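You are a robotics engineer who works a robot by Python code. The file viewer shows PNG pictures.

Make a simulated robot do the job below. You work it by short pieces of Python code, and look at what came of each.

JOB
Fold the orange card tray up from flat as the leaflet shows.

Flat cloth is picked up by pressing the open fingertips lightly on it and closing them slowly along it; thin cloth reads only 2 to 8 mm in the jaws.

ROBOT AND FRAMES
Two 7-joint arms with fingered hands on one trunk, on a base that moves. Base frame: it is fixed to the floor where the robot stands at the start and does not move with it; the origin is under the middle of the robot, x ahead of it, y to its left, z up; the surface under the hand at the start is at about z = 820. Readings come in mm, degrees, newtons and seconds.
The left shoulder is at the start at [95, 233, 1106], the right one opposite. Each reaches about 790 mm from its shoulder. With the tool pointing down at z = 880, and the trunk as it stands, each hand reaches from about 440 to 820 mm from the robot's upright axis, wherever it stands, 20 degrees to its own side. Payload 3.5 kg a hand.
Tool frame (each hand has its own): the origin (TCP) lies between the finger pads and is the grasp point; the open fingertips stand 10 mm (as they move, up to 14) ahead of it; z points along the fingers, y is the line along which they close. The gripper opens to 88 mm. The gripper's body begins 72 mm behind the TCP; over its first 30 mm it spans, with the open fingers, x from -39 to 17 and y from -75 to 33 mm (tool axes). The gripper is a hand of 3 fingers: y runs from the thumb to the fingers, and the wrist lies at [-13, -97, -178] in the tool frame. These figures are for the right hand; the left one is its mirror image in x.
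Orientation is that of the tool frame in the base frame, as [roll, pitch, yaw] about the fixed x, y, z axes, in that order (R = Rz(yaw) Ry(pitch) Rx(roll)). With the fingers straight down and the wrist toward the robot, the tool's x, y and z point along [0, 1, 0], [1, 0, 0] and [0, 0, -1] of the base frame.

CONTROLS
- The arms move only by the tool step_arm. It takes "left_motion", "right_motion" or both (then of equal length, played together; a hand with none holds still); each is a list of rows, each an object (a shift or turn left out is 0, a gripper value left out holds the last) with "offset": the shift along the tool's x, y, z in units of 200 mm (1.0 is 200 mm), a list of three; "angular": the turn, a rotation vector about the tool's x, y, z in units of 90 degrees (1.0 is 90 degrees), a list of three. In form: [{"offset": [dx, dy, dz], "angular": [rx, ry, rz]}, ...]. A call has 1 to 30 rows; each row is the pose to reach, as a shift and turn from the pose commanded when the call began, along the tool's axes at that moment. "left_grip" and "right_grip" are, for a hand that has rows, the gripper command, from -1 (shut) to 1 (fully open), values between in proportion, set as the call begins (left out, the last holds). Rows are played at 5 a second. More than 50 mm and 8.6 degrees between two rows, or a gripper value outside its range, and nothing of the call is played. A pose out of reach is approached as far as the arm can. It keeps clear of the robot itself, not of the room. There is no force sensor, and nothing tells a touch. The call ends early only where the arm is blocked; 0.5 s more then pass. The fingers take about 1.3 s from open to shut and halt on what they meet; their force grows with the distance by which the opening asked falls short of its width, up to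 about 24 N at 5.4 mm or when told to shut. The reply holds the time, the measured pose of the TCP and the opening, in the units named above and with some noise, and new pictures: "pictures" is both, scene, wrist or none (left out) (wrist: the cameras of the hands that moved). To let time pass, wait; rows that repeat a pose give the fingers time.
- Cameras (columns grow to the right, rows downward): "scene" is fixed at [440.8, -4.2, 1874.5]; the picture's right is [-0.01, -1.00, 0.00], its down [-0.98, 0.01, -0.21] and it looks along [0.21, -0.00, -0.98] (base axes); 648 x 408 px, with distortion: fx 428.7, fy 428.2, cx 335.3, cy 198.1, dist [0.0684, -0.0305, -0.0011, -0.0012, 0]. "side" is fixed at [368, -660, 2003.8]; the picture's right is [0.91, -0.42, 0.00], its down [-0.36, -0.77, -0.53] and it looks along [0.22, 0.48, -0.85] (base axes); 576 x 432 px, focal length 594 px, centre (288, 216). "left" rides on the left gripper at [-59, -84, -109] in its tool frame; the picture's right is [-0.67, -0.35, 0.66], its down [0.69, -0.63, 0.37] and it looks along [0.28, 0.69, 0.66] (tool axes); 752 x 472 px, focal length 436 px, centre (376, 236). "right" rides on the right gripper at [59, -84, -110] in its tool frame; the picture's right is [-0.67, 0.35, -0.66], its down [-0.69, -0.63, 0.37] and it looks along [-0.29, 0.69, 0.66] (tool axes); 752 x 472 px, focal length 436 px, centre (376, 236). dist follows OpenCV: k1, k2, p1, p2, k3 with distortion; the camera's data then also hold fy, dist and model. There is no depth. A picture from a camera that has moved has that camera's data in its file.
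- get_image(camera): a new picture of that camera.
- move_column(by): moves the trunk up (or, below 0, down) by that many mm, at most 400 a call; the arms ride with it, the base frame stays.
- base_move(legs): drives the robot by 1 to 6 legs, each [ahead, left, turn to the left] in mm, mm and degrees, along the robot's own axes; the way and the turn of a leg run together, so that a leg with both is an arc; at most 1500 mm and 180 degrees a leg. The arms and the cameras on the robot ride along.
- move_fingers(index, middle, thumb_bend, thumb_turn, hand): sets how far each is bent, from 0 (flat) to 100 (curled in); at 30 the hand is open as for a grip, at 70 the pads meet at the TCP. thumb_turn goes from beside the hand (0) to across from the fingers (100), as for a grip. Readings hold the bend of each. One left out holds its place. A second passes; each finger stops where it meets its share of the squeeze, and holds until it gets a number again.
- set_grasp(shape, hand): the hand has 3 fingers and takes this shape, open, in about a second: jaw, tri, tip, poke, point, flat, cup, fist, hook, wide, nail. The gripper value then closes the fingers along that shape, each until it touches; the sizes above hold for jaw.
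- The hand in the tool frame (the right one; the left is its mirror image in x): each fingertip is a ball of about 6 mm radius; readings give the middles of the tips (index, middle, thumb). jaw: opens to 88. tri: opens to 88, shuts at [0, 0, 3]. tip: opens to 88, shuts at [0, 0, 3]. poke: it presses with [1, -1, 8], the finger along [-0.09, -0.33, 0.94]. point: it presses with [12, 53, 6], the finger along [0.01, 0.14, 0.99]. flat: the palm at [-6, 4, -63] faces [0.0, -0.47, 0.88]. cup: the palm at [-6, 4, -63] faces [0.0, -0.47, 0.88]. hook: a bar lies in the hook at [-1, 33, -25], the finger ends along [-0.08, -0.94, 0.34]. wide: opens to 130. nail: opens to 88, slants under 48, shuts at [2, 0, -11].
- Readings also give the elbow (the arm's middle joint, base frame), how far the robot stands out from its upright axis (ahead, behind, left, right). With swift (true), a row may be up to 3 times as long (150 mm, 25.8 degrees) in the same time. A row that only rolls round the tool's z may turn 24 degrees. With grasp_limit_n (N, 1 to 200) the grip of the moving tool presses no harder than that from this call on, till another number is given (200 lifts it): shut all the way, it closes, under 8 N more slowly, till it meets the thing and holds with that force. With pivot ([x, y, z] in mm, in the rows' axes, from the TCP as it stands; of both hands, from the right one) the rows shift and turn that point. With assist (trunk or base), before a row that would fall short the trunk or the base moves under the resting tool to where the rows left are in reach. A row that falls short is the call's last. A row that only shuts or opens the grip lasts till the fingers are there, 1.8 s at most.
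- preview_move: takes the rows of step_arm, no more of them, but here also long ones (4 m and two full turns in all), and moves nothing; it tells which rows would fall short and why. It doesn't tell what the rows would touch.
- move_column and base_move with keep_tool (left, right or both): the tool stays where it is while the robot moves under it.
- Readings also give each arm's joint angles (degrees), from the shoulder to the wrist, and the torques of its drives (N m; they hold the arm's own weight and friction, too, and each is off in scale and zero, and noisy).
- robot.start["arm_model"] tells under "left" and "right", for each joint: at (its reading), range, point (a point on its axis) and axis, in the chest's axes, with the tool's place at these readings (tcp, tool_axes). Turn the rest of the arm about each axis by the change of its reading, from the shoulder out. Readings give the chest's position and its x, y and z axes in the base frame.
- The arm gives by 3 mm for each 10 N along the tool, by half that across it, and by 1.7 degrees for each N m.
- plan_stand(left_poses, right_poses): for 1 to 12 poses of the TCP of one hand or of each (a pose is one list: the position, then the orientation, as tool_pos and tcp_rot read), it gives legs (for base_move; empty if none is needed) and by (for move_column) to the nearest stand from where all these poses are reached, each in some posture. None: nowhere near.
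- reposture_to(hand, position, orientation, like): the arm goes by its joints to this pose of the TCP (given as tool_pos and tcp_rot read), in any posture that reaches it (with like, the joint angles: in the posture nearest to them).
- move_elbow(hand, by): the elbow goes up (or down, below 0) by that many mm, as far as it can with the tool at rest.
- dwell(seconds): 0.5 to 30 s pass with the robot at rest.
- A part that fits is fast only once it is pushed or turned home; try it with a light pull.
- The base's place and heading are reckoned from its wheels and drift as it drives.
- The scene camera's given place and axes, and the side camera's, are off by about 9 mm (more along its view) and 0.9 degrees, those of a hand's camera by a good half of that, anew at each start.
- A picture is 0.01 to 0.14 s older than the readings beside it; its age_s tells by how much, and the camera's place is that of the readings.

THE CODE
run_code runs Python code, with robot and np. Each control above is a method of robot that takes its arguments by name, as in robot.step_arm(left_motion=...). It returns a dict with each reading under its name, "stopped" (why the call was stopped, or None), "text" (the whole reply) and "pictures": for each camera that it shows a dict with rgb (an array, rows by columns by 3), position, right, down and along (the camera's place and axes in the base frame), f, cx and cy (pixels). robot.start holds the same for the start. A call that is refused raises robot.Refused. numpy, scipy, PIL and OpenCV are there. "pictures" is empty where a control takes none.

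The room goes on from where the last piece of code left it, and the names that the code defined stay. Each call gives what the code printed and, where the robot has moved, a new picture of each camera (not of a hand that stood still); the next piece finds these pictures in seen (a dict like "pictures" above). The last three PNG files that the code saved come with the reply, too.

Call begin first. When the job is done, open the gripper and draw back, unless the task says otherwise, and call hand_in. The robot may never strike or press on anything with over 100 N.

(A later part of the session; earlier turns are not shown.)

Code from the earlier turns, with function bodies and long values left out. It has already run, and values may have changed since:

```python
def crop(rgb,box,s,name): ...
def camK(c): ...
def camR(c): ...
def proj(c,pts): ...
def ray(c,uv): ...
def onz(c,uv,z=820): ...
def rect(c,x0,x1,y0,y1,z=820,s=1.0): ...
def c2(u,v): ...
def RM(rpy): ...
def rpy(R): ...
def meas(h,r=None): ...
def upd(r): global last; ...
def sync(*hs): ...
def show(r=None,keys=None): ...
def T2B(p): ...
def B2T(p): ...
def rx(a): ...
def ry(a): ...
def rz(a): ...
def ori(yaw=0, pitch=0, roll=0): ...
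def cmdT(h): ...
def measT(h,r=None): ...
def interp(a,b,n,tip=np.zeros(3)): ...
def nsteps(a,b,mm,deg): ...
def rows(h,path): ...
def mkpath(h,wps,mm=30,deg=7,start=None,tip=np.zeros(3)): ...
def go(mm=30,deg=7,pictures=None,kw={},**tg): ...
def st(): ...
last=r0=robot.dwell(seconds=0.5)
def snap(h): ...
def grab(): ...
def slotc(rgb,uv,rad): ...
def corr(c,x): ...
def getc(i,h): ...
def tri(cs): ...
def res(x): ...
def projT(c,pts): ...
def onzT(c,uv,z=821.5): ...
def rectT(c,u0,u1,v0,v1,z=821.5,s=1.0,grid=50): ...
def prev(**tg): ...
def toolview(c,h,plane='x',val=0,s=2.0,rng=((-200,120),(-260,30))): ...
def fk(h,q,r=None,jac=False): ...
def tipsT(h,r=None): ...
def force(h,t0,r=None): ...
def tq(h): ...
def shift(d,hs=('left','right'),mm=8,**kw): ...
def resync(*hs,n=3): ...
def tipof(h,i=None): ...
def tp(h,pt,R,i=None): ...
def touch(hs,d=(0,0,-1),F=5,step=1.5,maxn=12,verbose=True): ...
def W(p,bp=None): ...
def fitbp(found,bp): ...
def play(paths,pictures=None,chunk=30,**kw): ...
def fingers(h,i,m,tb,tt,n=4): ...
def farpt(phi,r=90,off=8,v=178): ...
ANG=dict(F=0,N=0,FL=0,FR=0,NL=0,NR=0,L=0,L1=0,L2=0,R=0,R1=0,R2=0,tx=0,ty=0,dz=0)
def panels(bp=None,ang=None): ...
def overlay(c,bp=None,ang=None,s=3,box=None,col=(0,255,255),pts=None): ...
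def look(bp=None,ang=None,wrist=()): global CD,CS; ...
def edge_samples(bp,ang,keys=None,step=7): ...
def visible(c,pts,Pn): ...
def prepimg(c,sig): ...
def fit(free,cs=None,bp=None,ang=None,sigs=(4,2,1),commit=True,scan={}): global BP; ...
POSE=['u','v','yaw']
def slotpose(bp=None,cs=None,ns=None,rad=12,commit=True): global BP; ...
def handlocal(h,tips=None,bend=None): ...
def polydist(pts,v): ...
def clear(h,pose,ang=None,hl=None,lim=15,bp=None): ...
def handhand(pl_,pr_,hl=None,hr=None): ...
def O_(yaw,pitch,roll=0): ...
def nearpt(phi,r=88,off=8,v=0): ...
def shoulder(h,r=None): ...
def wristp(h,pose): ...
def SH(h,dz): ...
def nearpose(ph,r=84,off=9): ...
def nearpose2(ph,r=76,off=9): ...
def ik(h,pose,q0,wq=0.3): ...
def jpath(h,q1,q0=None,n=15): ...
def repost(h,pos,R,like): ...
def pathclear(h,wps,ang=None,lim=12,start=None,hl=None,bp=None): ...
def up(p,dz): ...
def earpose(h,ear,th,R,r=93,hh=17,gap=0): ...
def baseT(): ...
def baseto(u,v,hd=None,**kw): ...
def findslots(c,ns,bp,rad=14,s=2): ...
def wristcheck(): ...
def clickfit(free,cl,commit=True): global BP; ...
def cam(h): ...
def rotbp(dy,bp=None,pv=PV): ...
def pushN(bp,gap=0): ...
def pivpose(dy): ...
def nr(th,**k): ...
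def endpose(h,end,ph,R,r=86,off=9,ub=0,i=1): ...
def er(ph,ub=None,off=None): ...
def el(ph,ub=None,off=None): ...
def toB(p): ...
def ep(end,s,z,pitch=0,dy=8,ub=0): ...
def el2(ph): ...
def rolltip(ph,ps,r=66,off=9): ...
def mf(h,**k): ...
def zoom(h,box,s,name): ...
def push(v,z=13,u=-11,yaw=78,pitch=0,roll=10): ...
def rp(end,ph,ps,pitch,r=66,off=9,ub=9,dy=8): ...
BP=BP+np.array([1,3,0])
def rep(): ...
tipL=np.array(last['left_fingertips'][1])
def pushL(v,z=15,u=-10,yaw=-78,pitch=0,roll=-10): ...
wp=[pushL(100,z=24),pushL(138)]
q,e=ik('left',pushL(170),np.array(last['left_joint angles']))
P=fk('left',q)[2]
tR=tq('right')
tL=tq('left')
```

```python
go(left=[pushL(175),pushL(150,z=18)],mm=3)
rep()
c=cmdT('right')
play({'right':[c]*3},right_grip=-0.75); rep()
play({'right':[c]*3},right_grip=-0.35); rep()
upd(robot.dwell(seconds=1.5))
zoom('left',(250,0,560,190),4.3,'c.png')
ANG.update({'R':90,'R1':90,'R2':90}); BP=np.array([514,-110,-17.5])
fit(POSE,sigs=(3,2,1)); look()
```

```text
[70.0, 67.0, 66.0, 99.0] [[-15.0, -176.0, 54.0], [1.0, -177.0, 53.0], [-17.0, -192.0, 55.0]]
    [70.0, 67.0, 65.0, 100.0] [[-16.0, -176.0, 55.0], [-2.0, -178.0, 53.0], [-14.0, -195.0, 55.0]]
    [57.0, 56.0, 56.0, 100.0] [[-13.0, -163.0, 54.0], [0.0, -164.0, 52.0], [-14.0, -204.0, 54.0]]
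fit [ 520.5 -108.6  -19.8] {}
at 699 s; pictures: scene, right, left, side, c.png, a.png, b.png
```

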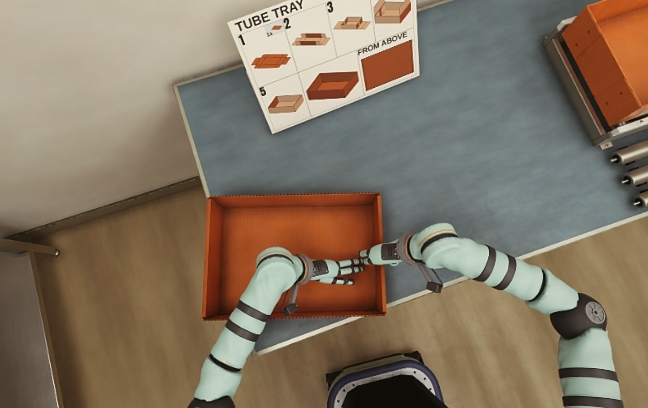

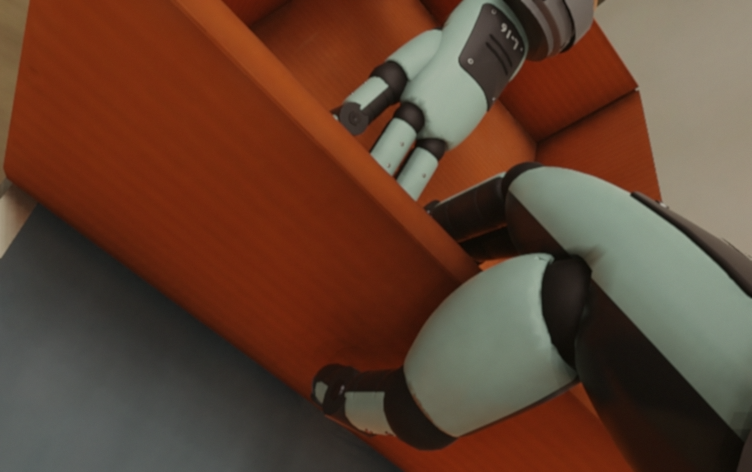

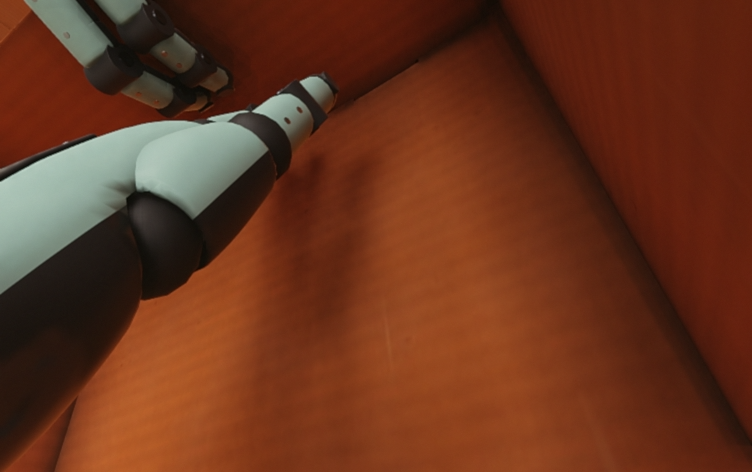

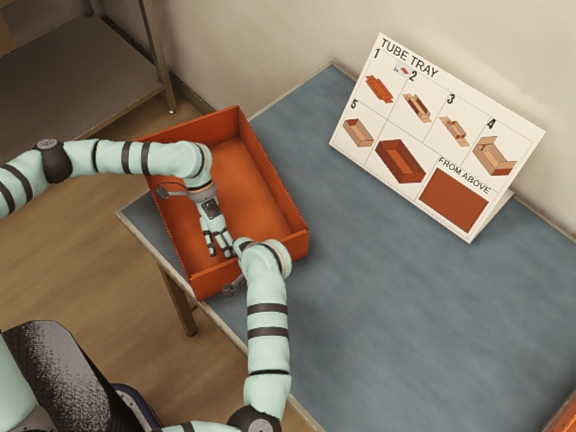

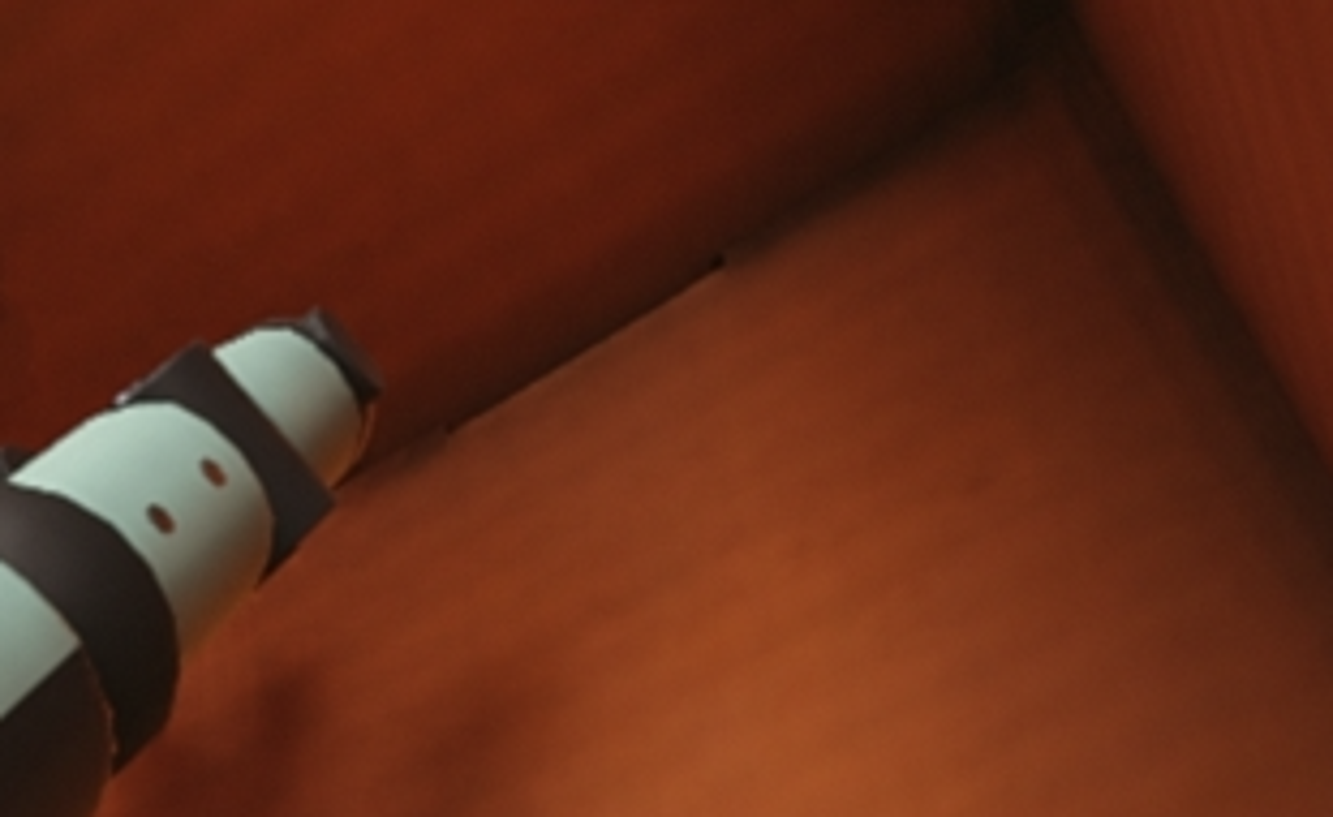

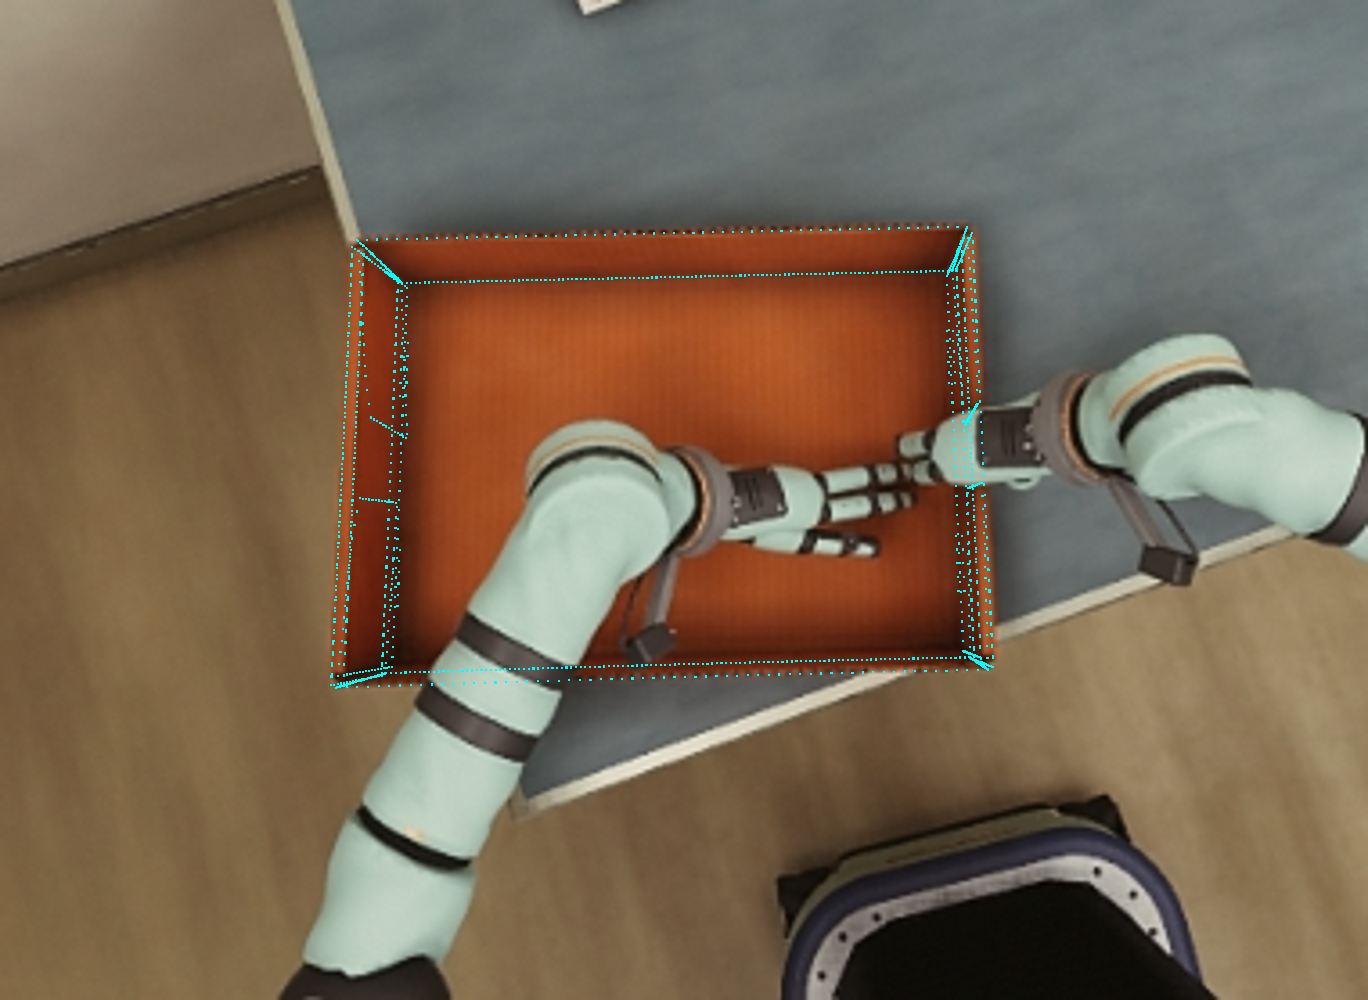

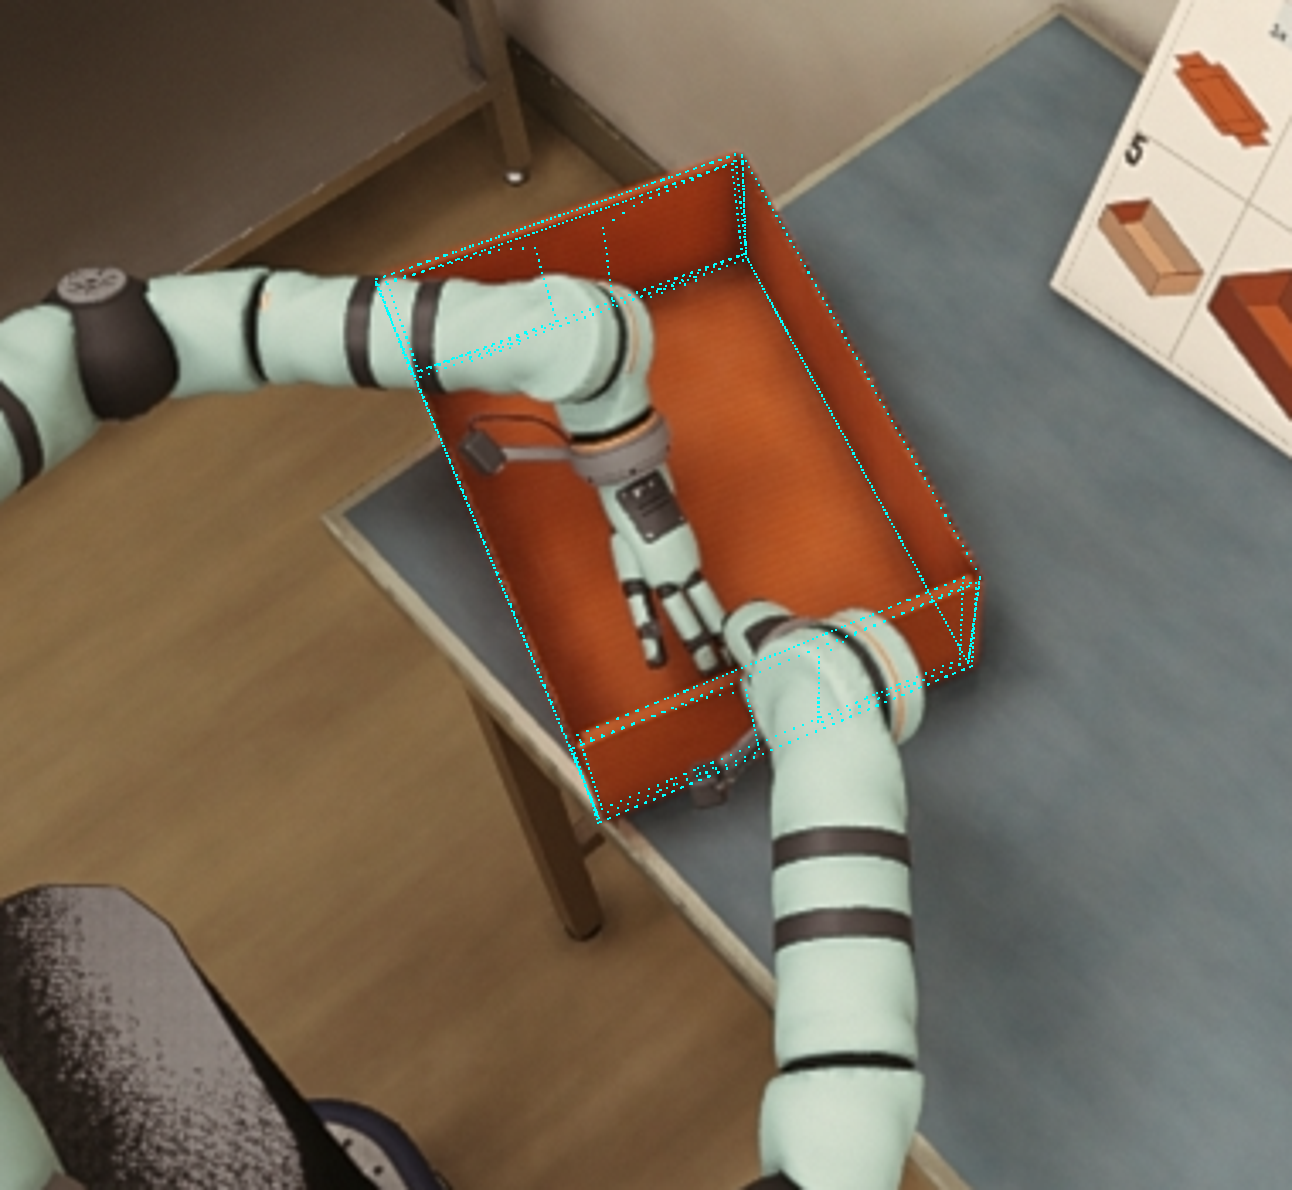

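```python
c=cmdT('left')
l0=(c[0]+rz(BP[2])@np.array([8,30,15]),c[1]); l1=(c[0]+rz(BP[2])@np.array([8,70,140]),c[1]); l2=(np.array([380,20,1080.]),ori(-45,-5))
print(pathclear('left',[l0,l1,l2],lim=20),[handhand(w,cmdT('right')) for w in (l0,l1,l2)])
assert prev(left=[l0,l1,l2])
go(left=l0,mm=8); go(left=[l1,l2],mm=25)
resync('left',n=2)
baseto(-45,-320,hd=0,keep_tool='right')
resync('left',n=2)
fit(POSE,sigs=(2,1)); look(wrist=('left','right')); st(); rep()
```

```text
{'fing:floor': 16, 'cam:N': 12, 'fing:table': 19} [(33, 'fing', 'fing'), (68, 'fing', 'palm'), (241, 'fing', 'palm')]
['every row is in reach']
base None [ -46.  -321.7    0.9]
fit [ 520.2 -109.3  -19.8] {}
t 711.0 base [69.6, -317.5, 21.3] trunk [-187.0, 268.0] chest [ -15. -318. 1107.]
left T [ 403.5  -47.9 1080.9] err [ 0. -0.  0.] [-0.  0. -0.] q [82.6, 95.8, -45.5, 118.4, 131.0, -84.8, 35.7] elb [ 134.  196. 1190.] bend [0.0, 0.0, 70.0, 0.0]
right T [ 447.  -282.7  878.5] err [-0.6  0.8  0. ] [ 0.1 -0.  -0. ] q [77.4, 38.7, -61.6, 101.6, 89.3, -69.5, 28.7] elb [ 326. -649. 1039.] bend [57.0, 56.0, 56.0, 100.0]
    [57.0, 56.0, 56.0, 100.0] [[-14.0, -167.0, 55.0], [-1.0, -167.0, 53.0], [-11.0, -208.0, 55.0]]
at 711 s; pictures: scene, left, side, a.png, b.png, c.png
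```

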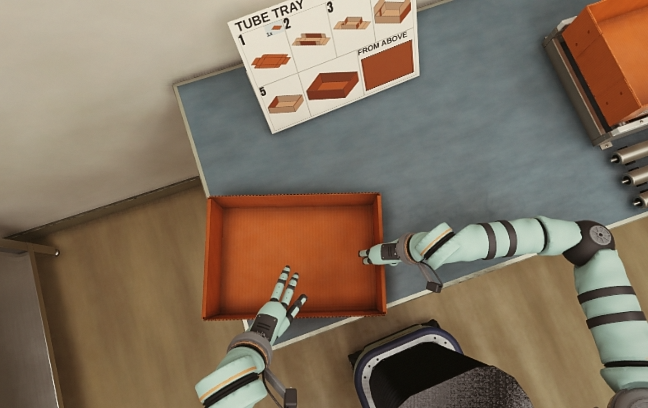

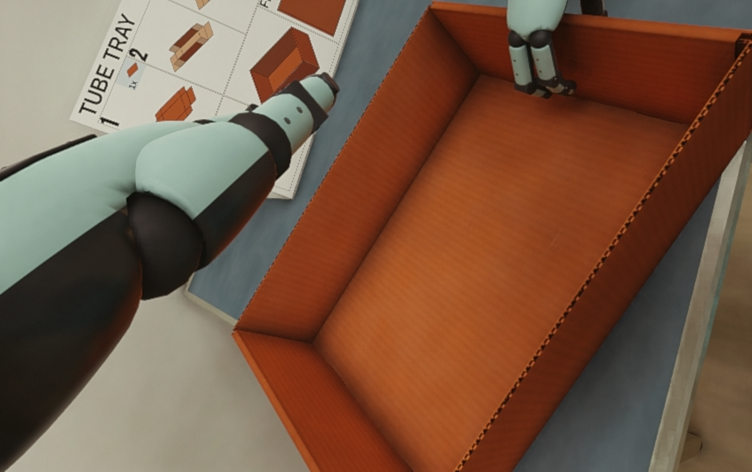

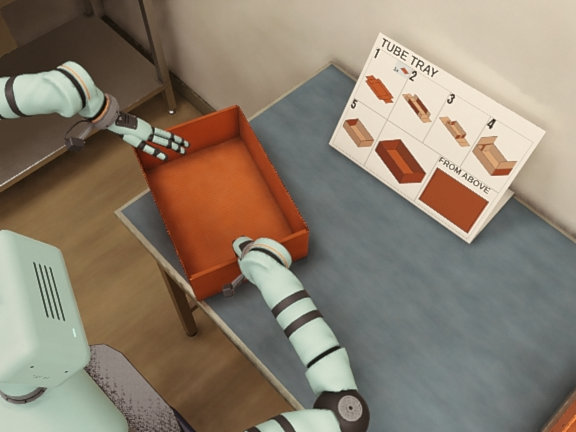

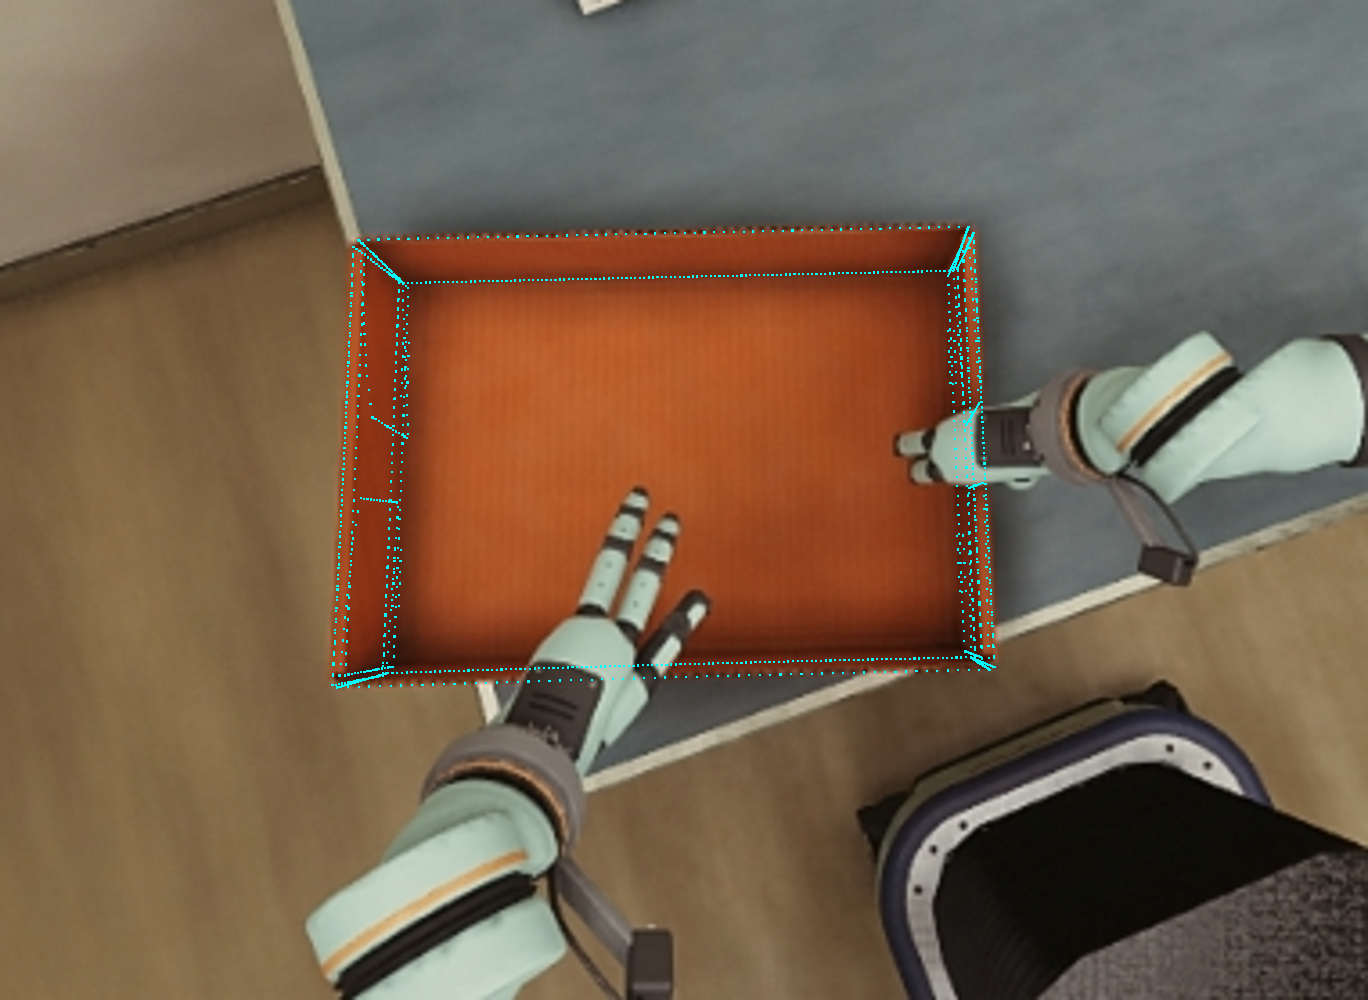

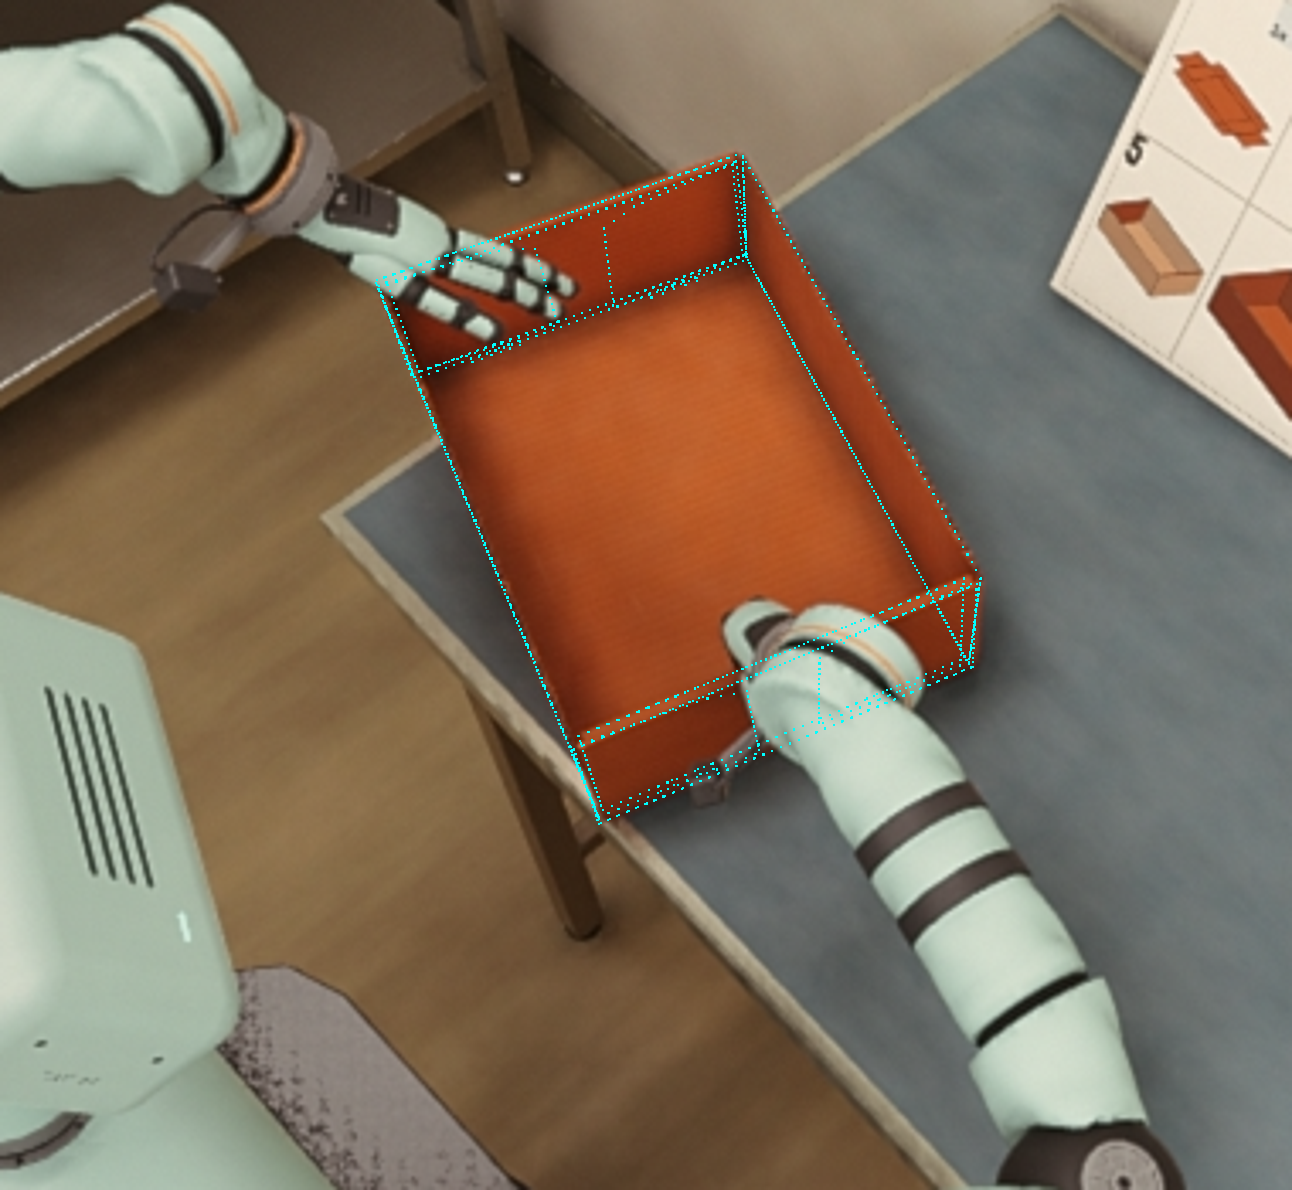

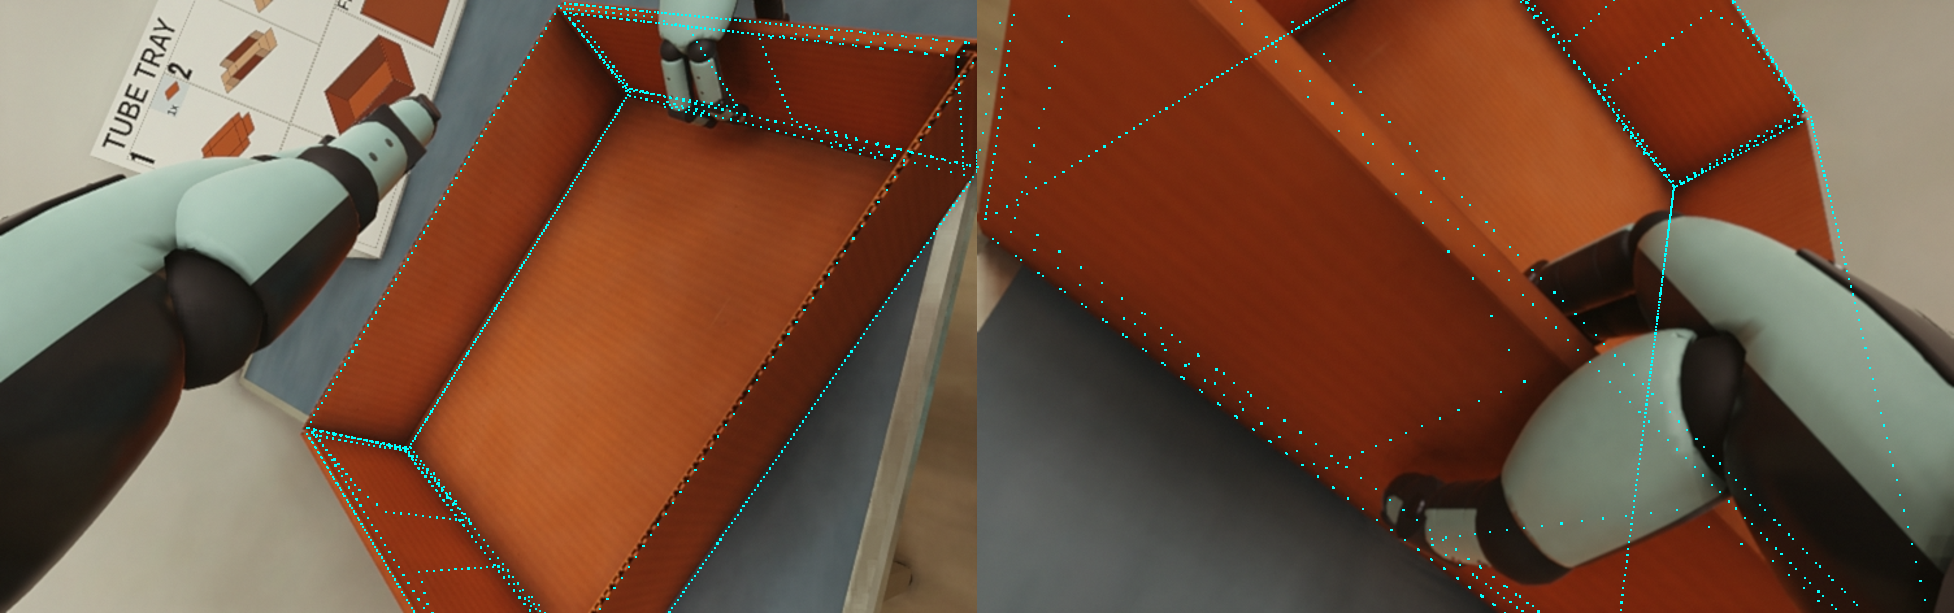

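```python
c=cmdT('right')
tg=(np.array([548,-436,c[0][2]+0.5]),ori(87.5,0)); md=(np.array([490,-375,c[0][2]+0.5]),ori(75,0))
print(np.linalg.norm(wristp('right',tg)-shoulder('right')))
assert prev(right=[md,tg])
play({'right':[c]*5},right_grip=-1,grasp_limit_n=16); rep()
go(right=md,mm=8,deg=1.5)
BP=np.array([540,-193,-13.]); fit(POSE,scan={'yaw':(-22,-6,1),'u':(520,560,3),'v':(-205,-180,3)},sigs=(3,2,1)); look(); st()
```

```text
534.3821912616606
['every row is in reach']
    [70.0, 70.0, 64.0, 100.0] [[-20.0, -183.0, 54.0], [-0.0, -183.0, 54.0], [-12.0, -200.0, 55.0]]
fit [ 542.9 -193.2  -12. ] {}
t 716.0 base [69.6, -317.5, 21.3] trunk [-187.0, 268.0] chest [ -15. -319. 1107.]
left T [ 404.3  -48.8 1079.7] err [ 0.9 -0.9 -1.2] [-0.  0. -0.] q [82.6, 95.8, -45.5, 118.5, 131.0, -84.8, 35.7] elb [ 134.  196. 1190.] bend [0.0, 0.0, 70.0, 0.0]
right T [ 488.5 -375.1  880.3] err [-1.5 -0.1  1.3] [ 0.4 -0.  -0.4] q [72.3, 48.6, -55.2, 95.2, 106.8, -70.1, 0.4] elb [ 297. -702. 1040.] bend [70.0, 70.0, 66.0, 100.0]
at 716 s; pictures: scene, right, side, a.png, b.png
```

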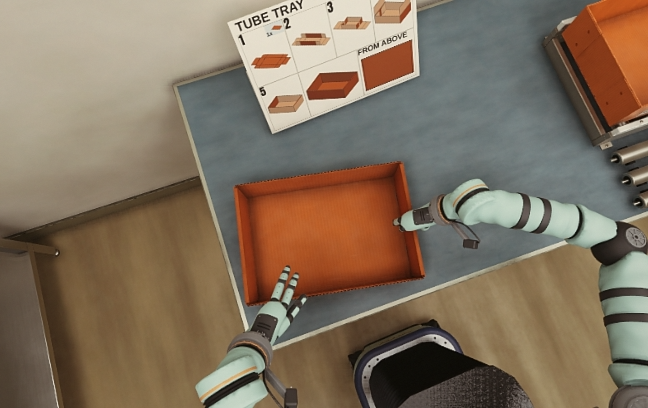

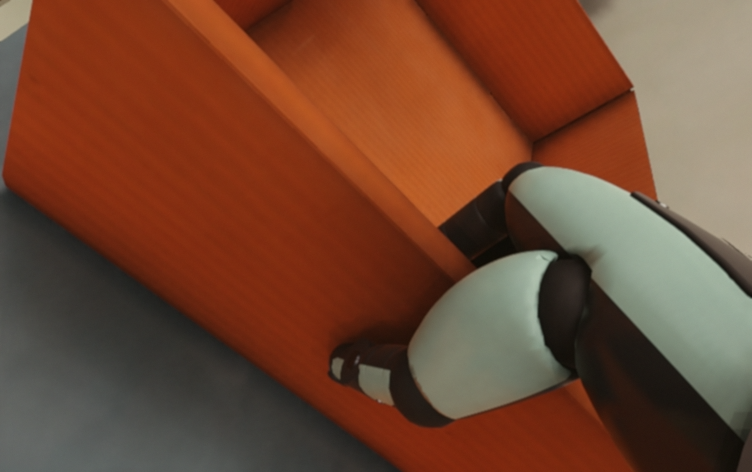

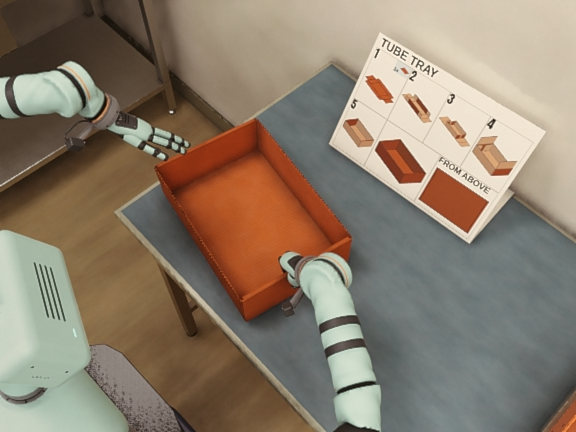

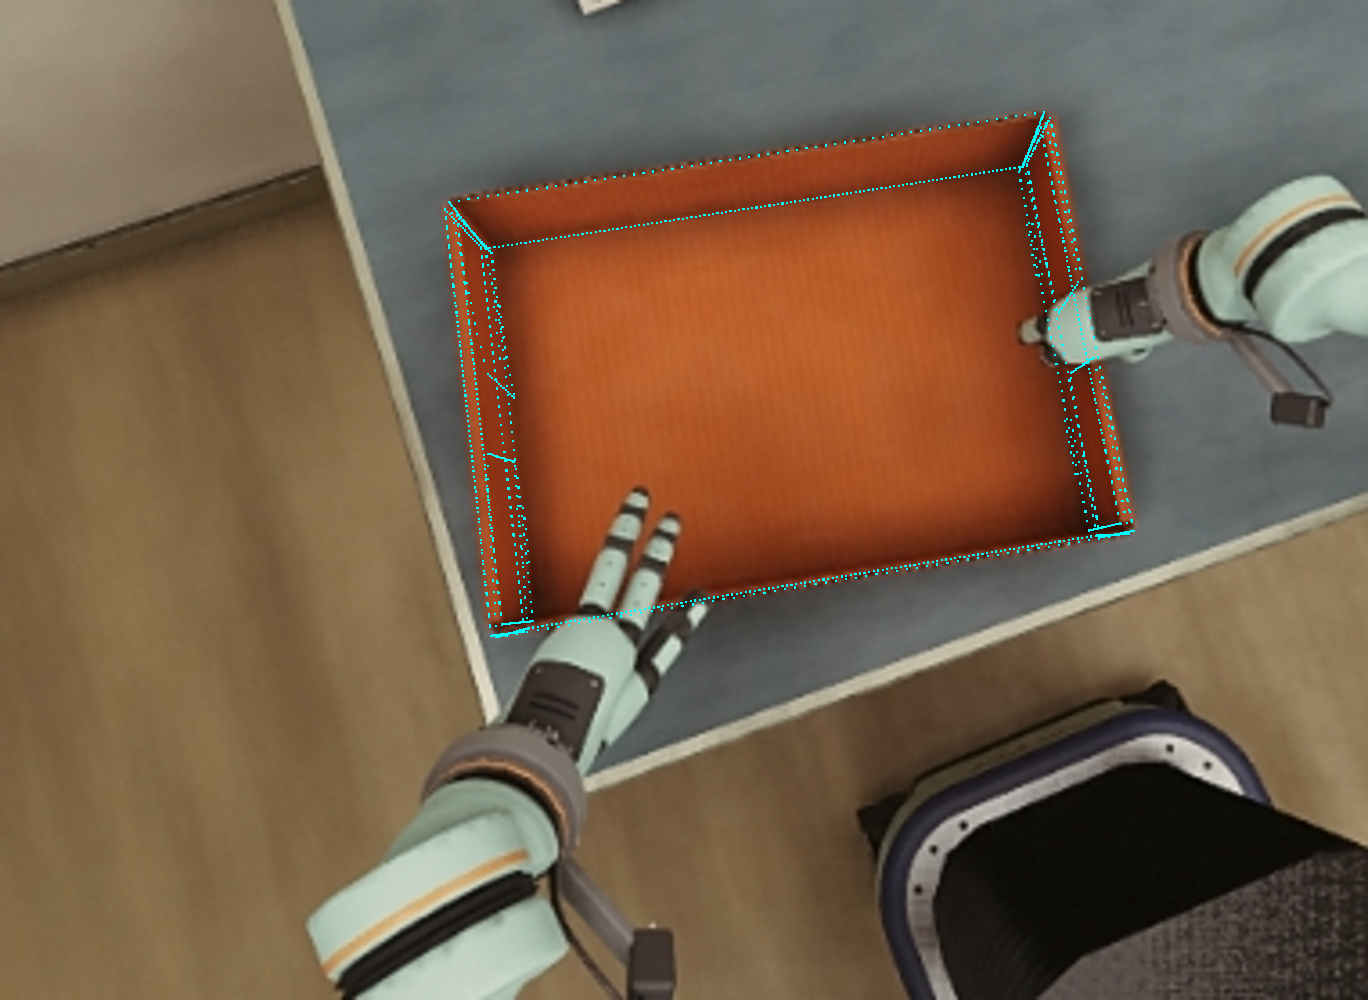

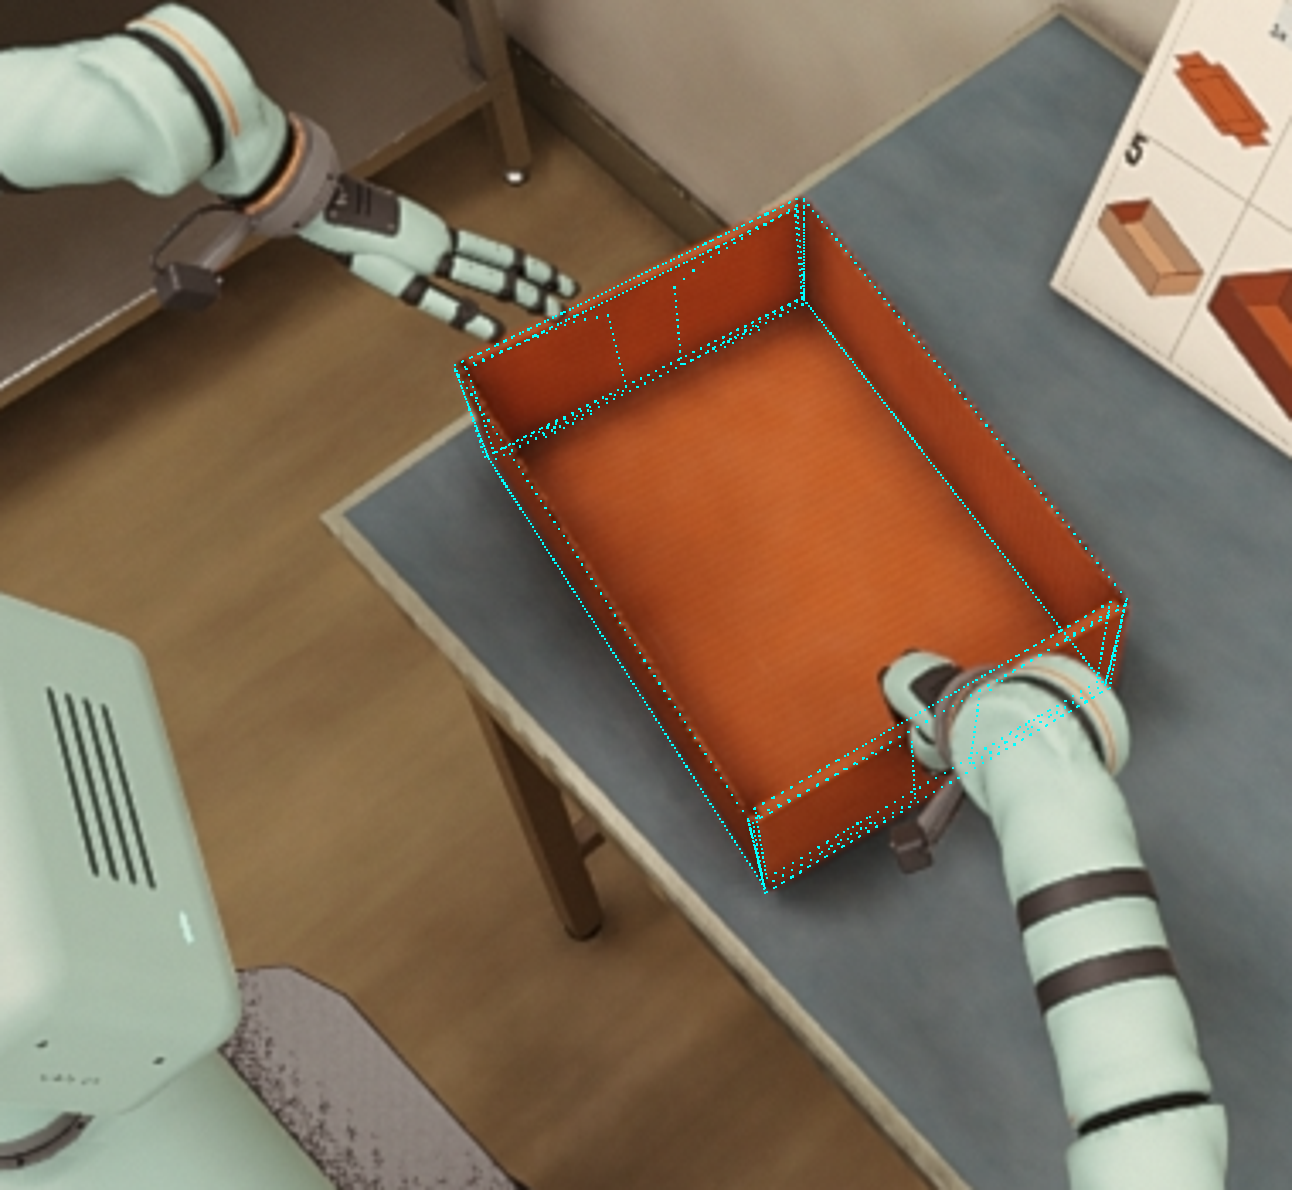

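```python
go(right=tg,mm=8,deg=1.5)
c=cmdT('right')
play({'right':[c]*3},right_grip=-0.7); play({'right':[c]*4},right_grip=0.3); 
BP=np.array([562,-247,0.5]); fit(POSE,sigs=(3,2,1)); rep()
u1=up(c,100); u2=(np.array([470,-500,1085.]),ori(65,-5))
print(pathclear('right',[u1,u2],lim=12))
assert prev(right=[u1,u2])
go(right=u1,mm=12); go(right=u2,mm=25)
upd(robot.dwell(seconds=3))
BS=(200,110,500,330); BD=(120,90,440,350)
fit(POSE+['F','N','L','R'],sigs=(1.5,1)); look(wrist=('left','right')); st()
```

```text
fit [ 544.  -248.4    3.8] {}
    [44.0, 44.0, 44.0, 99.0] [[-11.0, -153.0, 56.0], [3.0, -154.0, 56.0], [-14.0, -222.0, 55.0]]
{}
['every row is in reach']
fit [ 543.8 -248.9    3.8] {'F': 86.5, 'N': 88.9, 'L': 89.2, 'R': 90.0}
t 728.7 base [69.6, -317.5, 21.3] trunk [-187.0, 268.0] chest [ -15. -318. 1107.]
left T [ 404.1  -49.3 1080.3] err [ 0.7 -1.4 -0.6] [-0.  0. -0.] q [82.6, 95.8, -45.5, 118.4, 131.0, -84.8, 35.7] elb [ 134.  196. 1190.] bend [0.0, 0.0, 70.0, 0.0]
right T [ 468.6 -501.3 1084.3] err [-1.4 -1.3 -0.7] [ 0.  -0.1 -0.1] q [91.0, 72.9, -50.3, 98.9, 137.8, -94.0, 14.4] elb [ 250. -767. 1169.] bend [44.0, 44.0, 44.0, 99.0]
at 729 s; pictures: scene, right, side, a.png, b.png, c.png
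```

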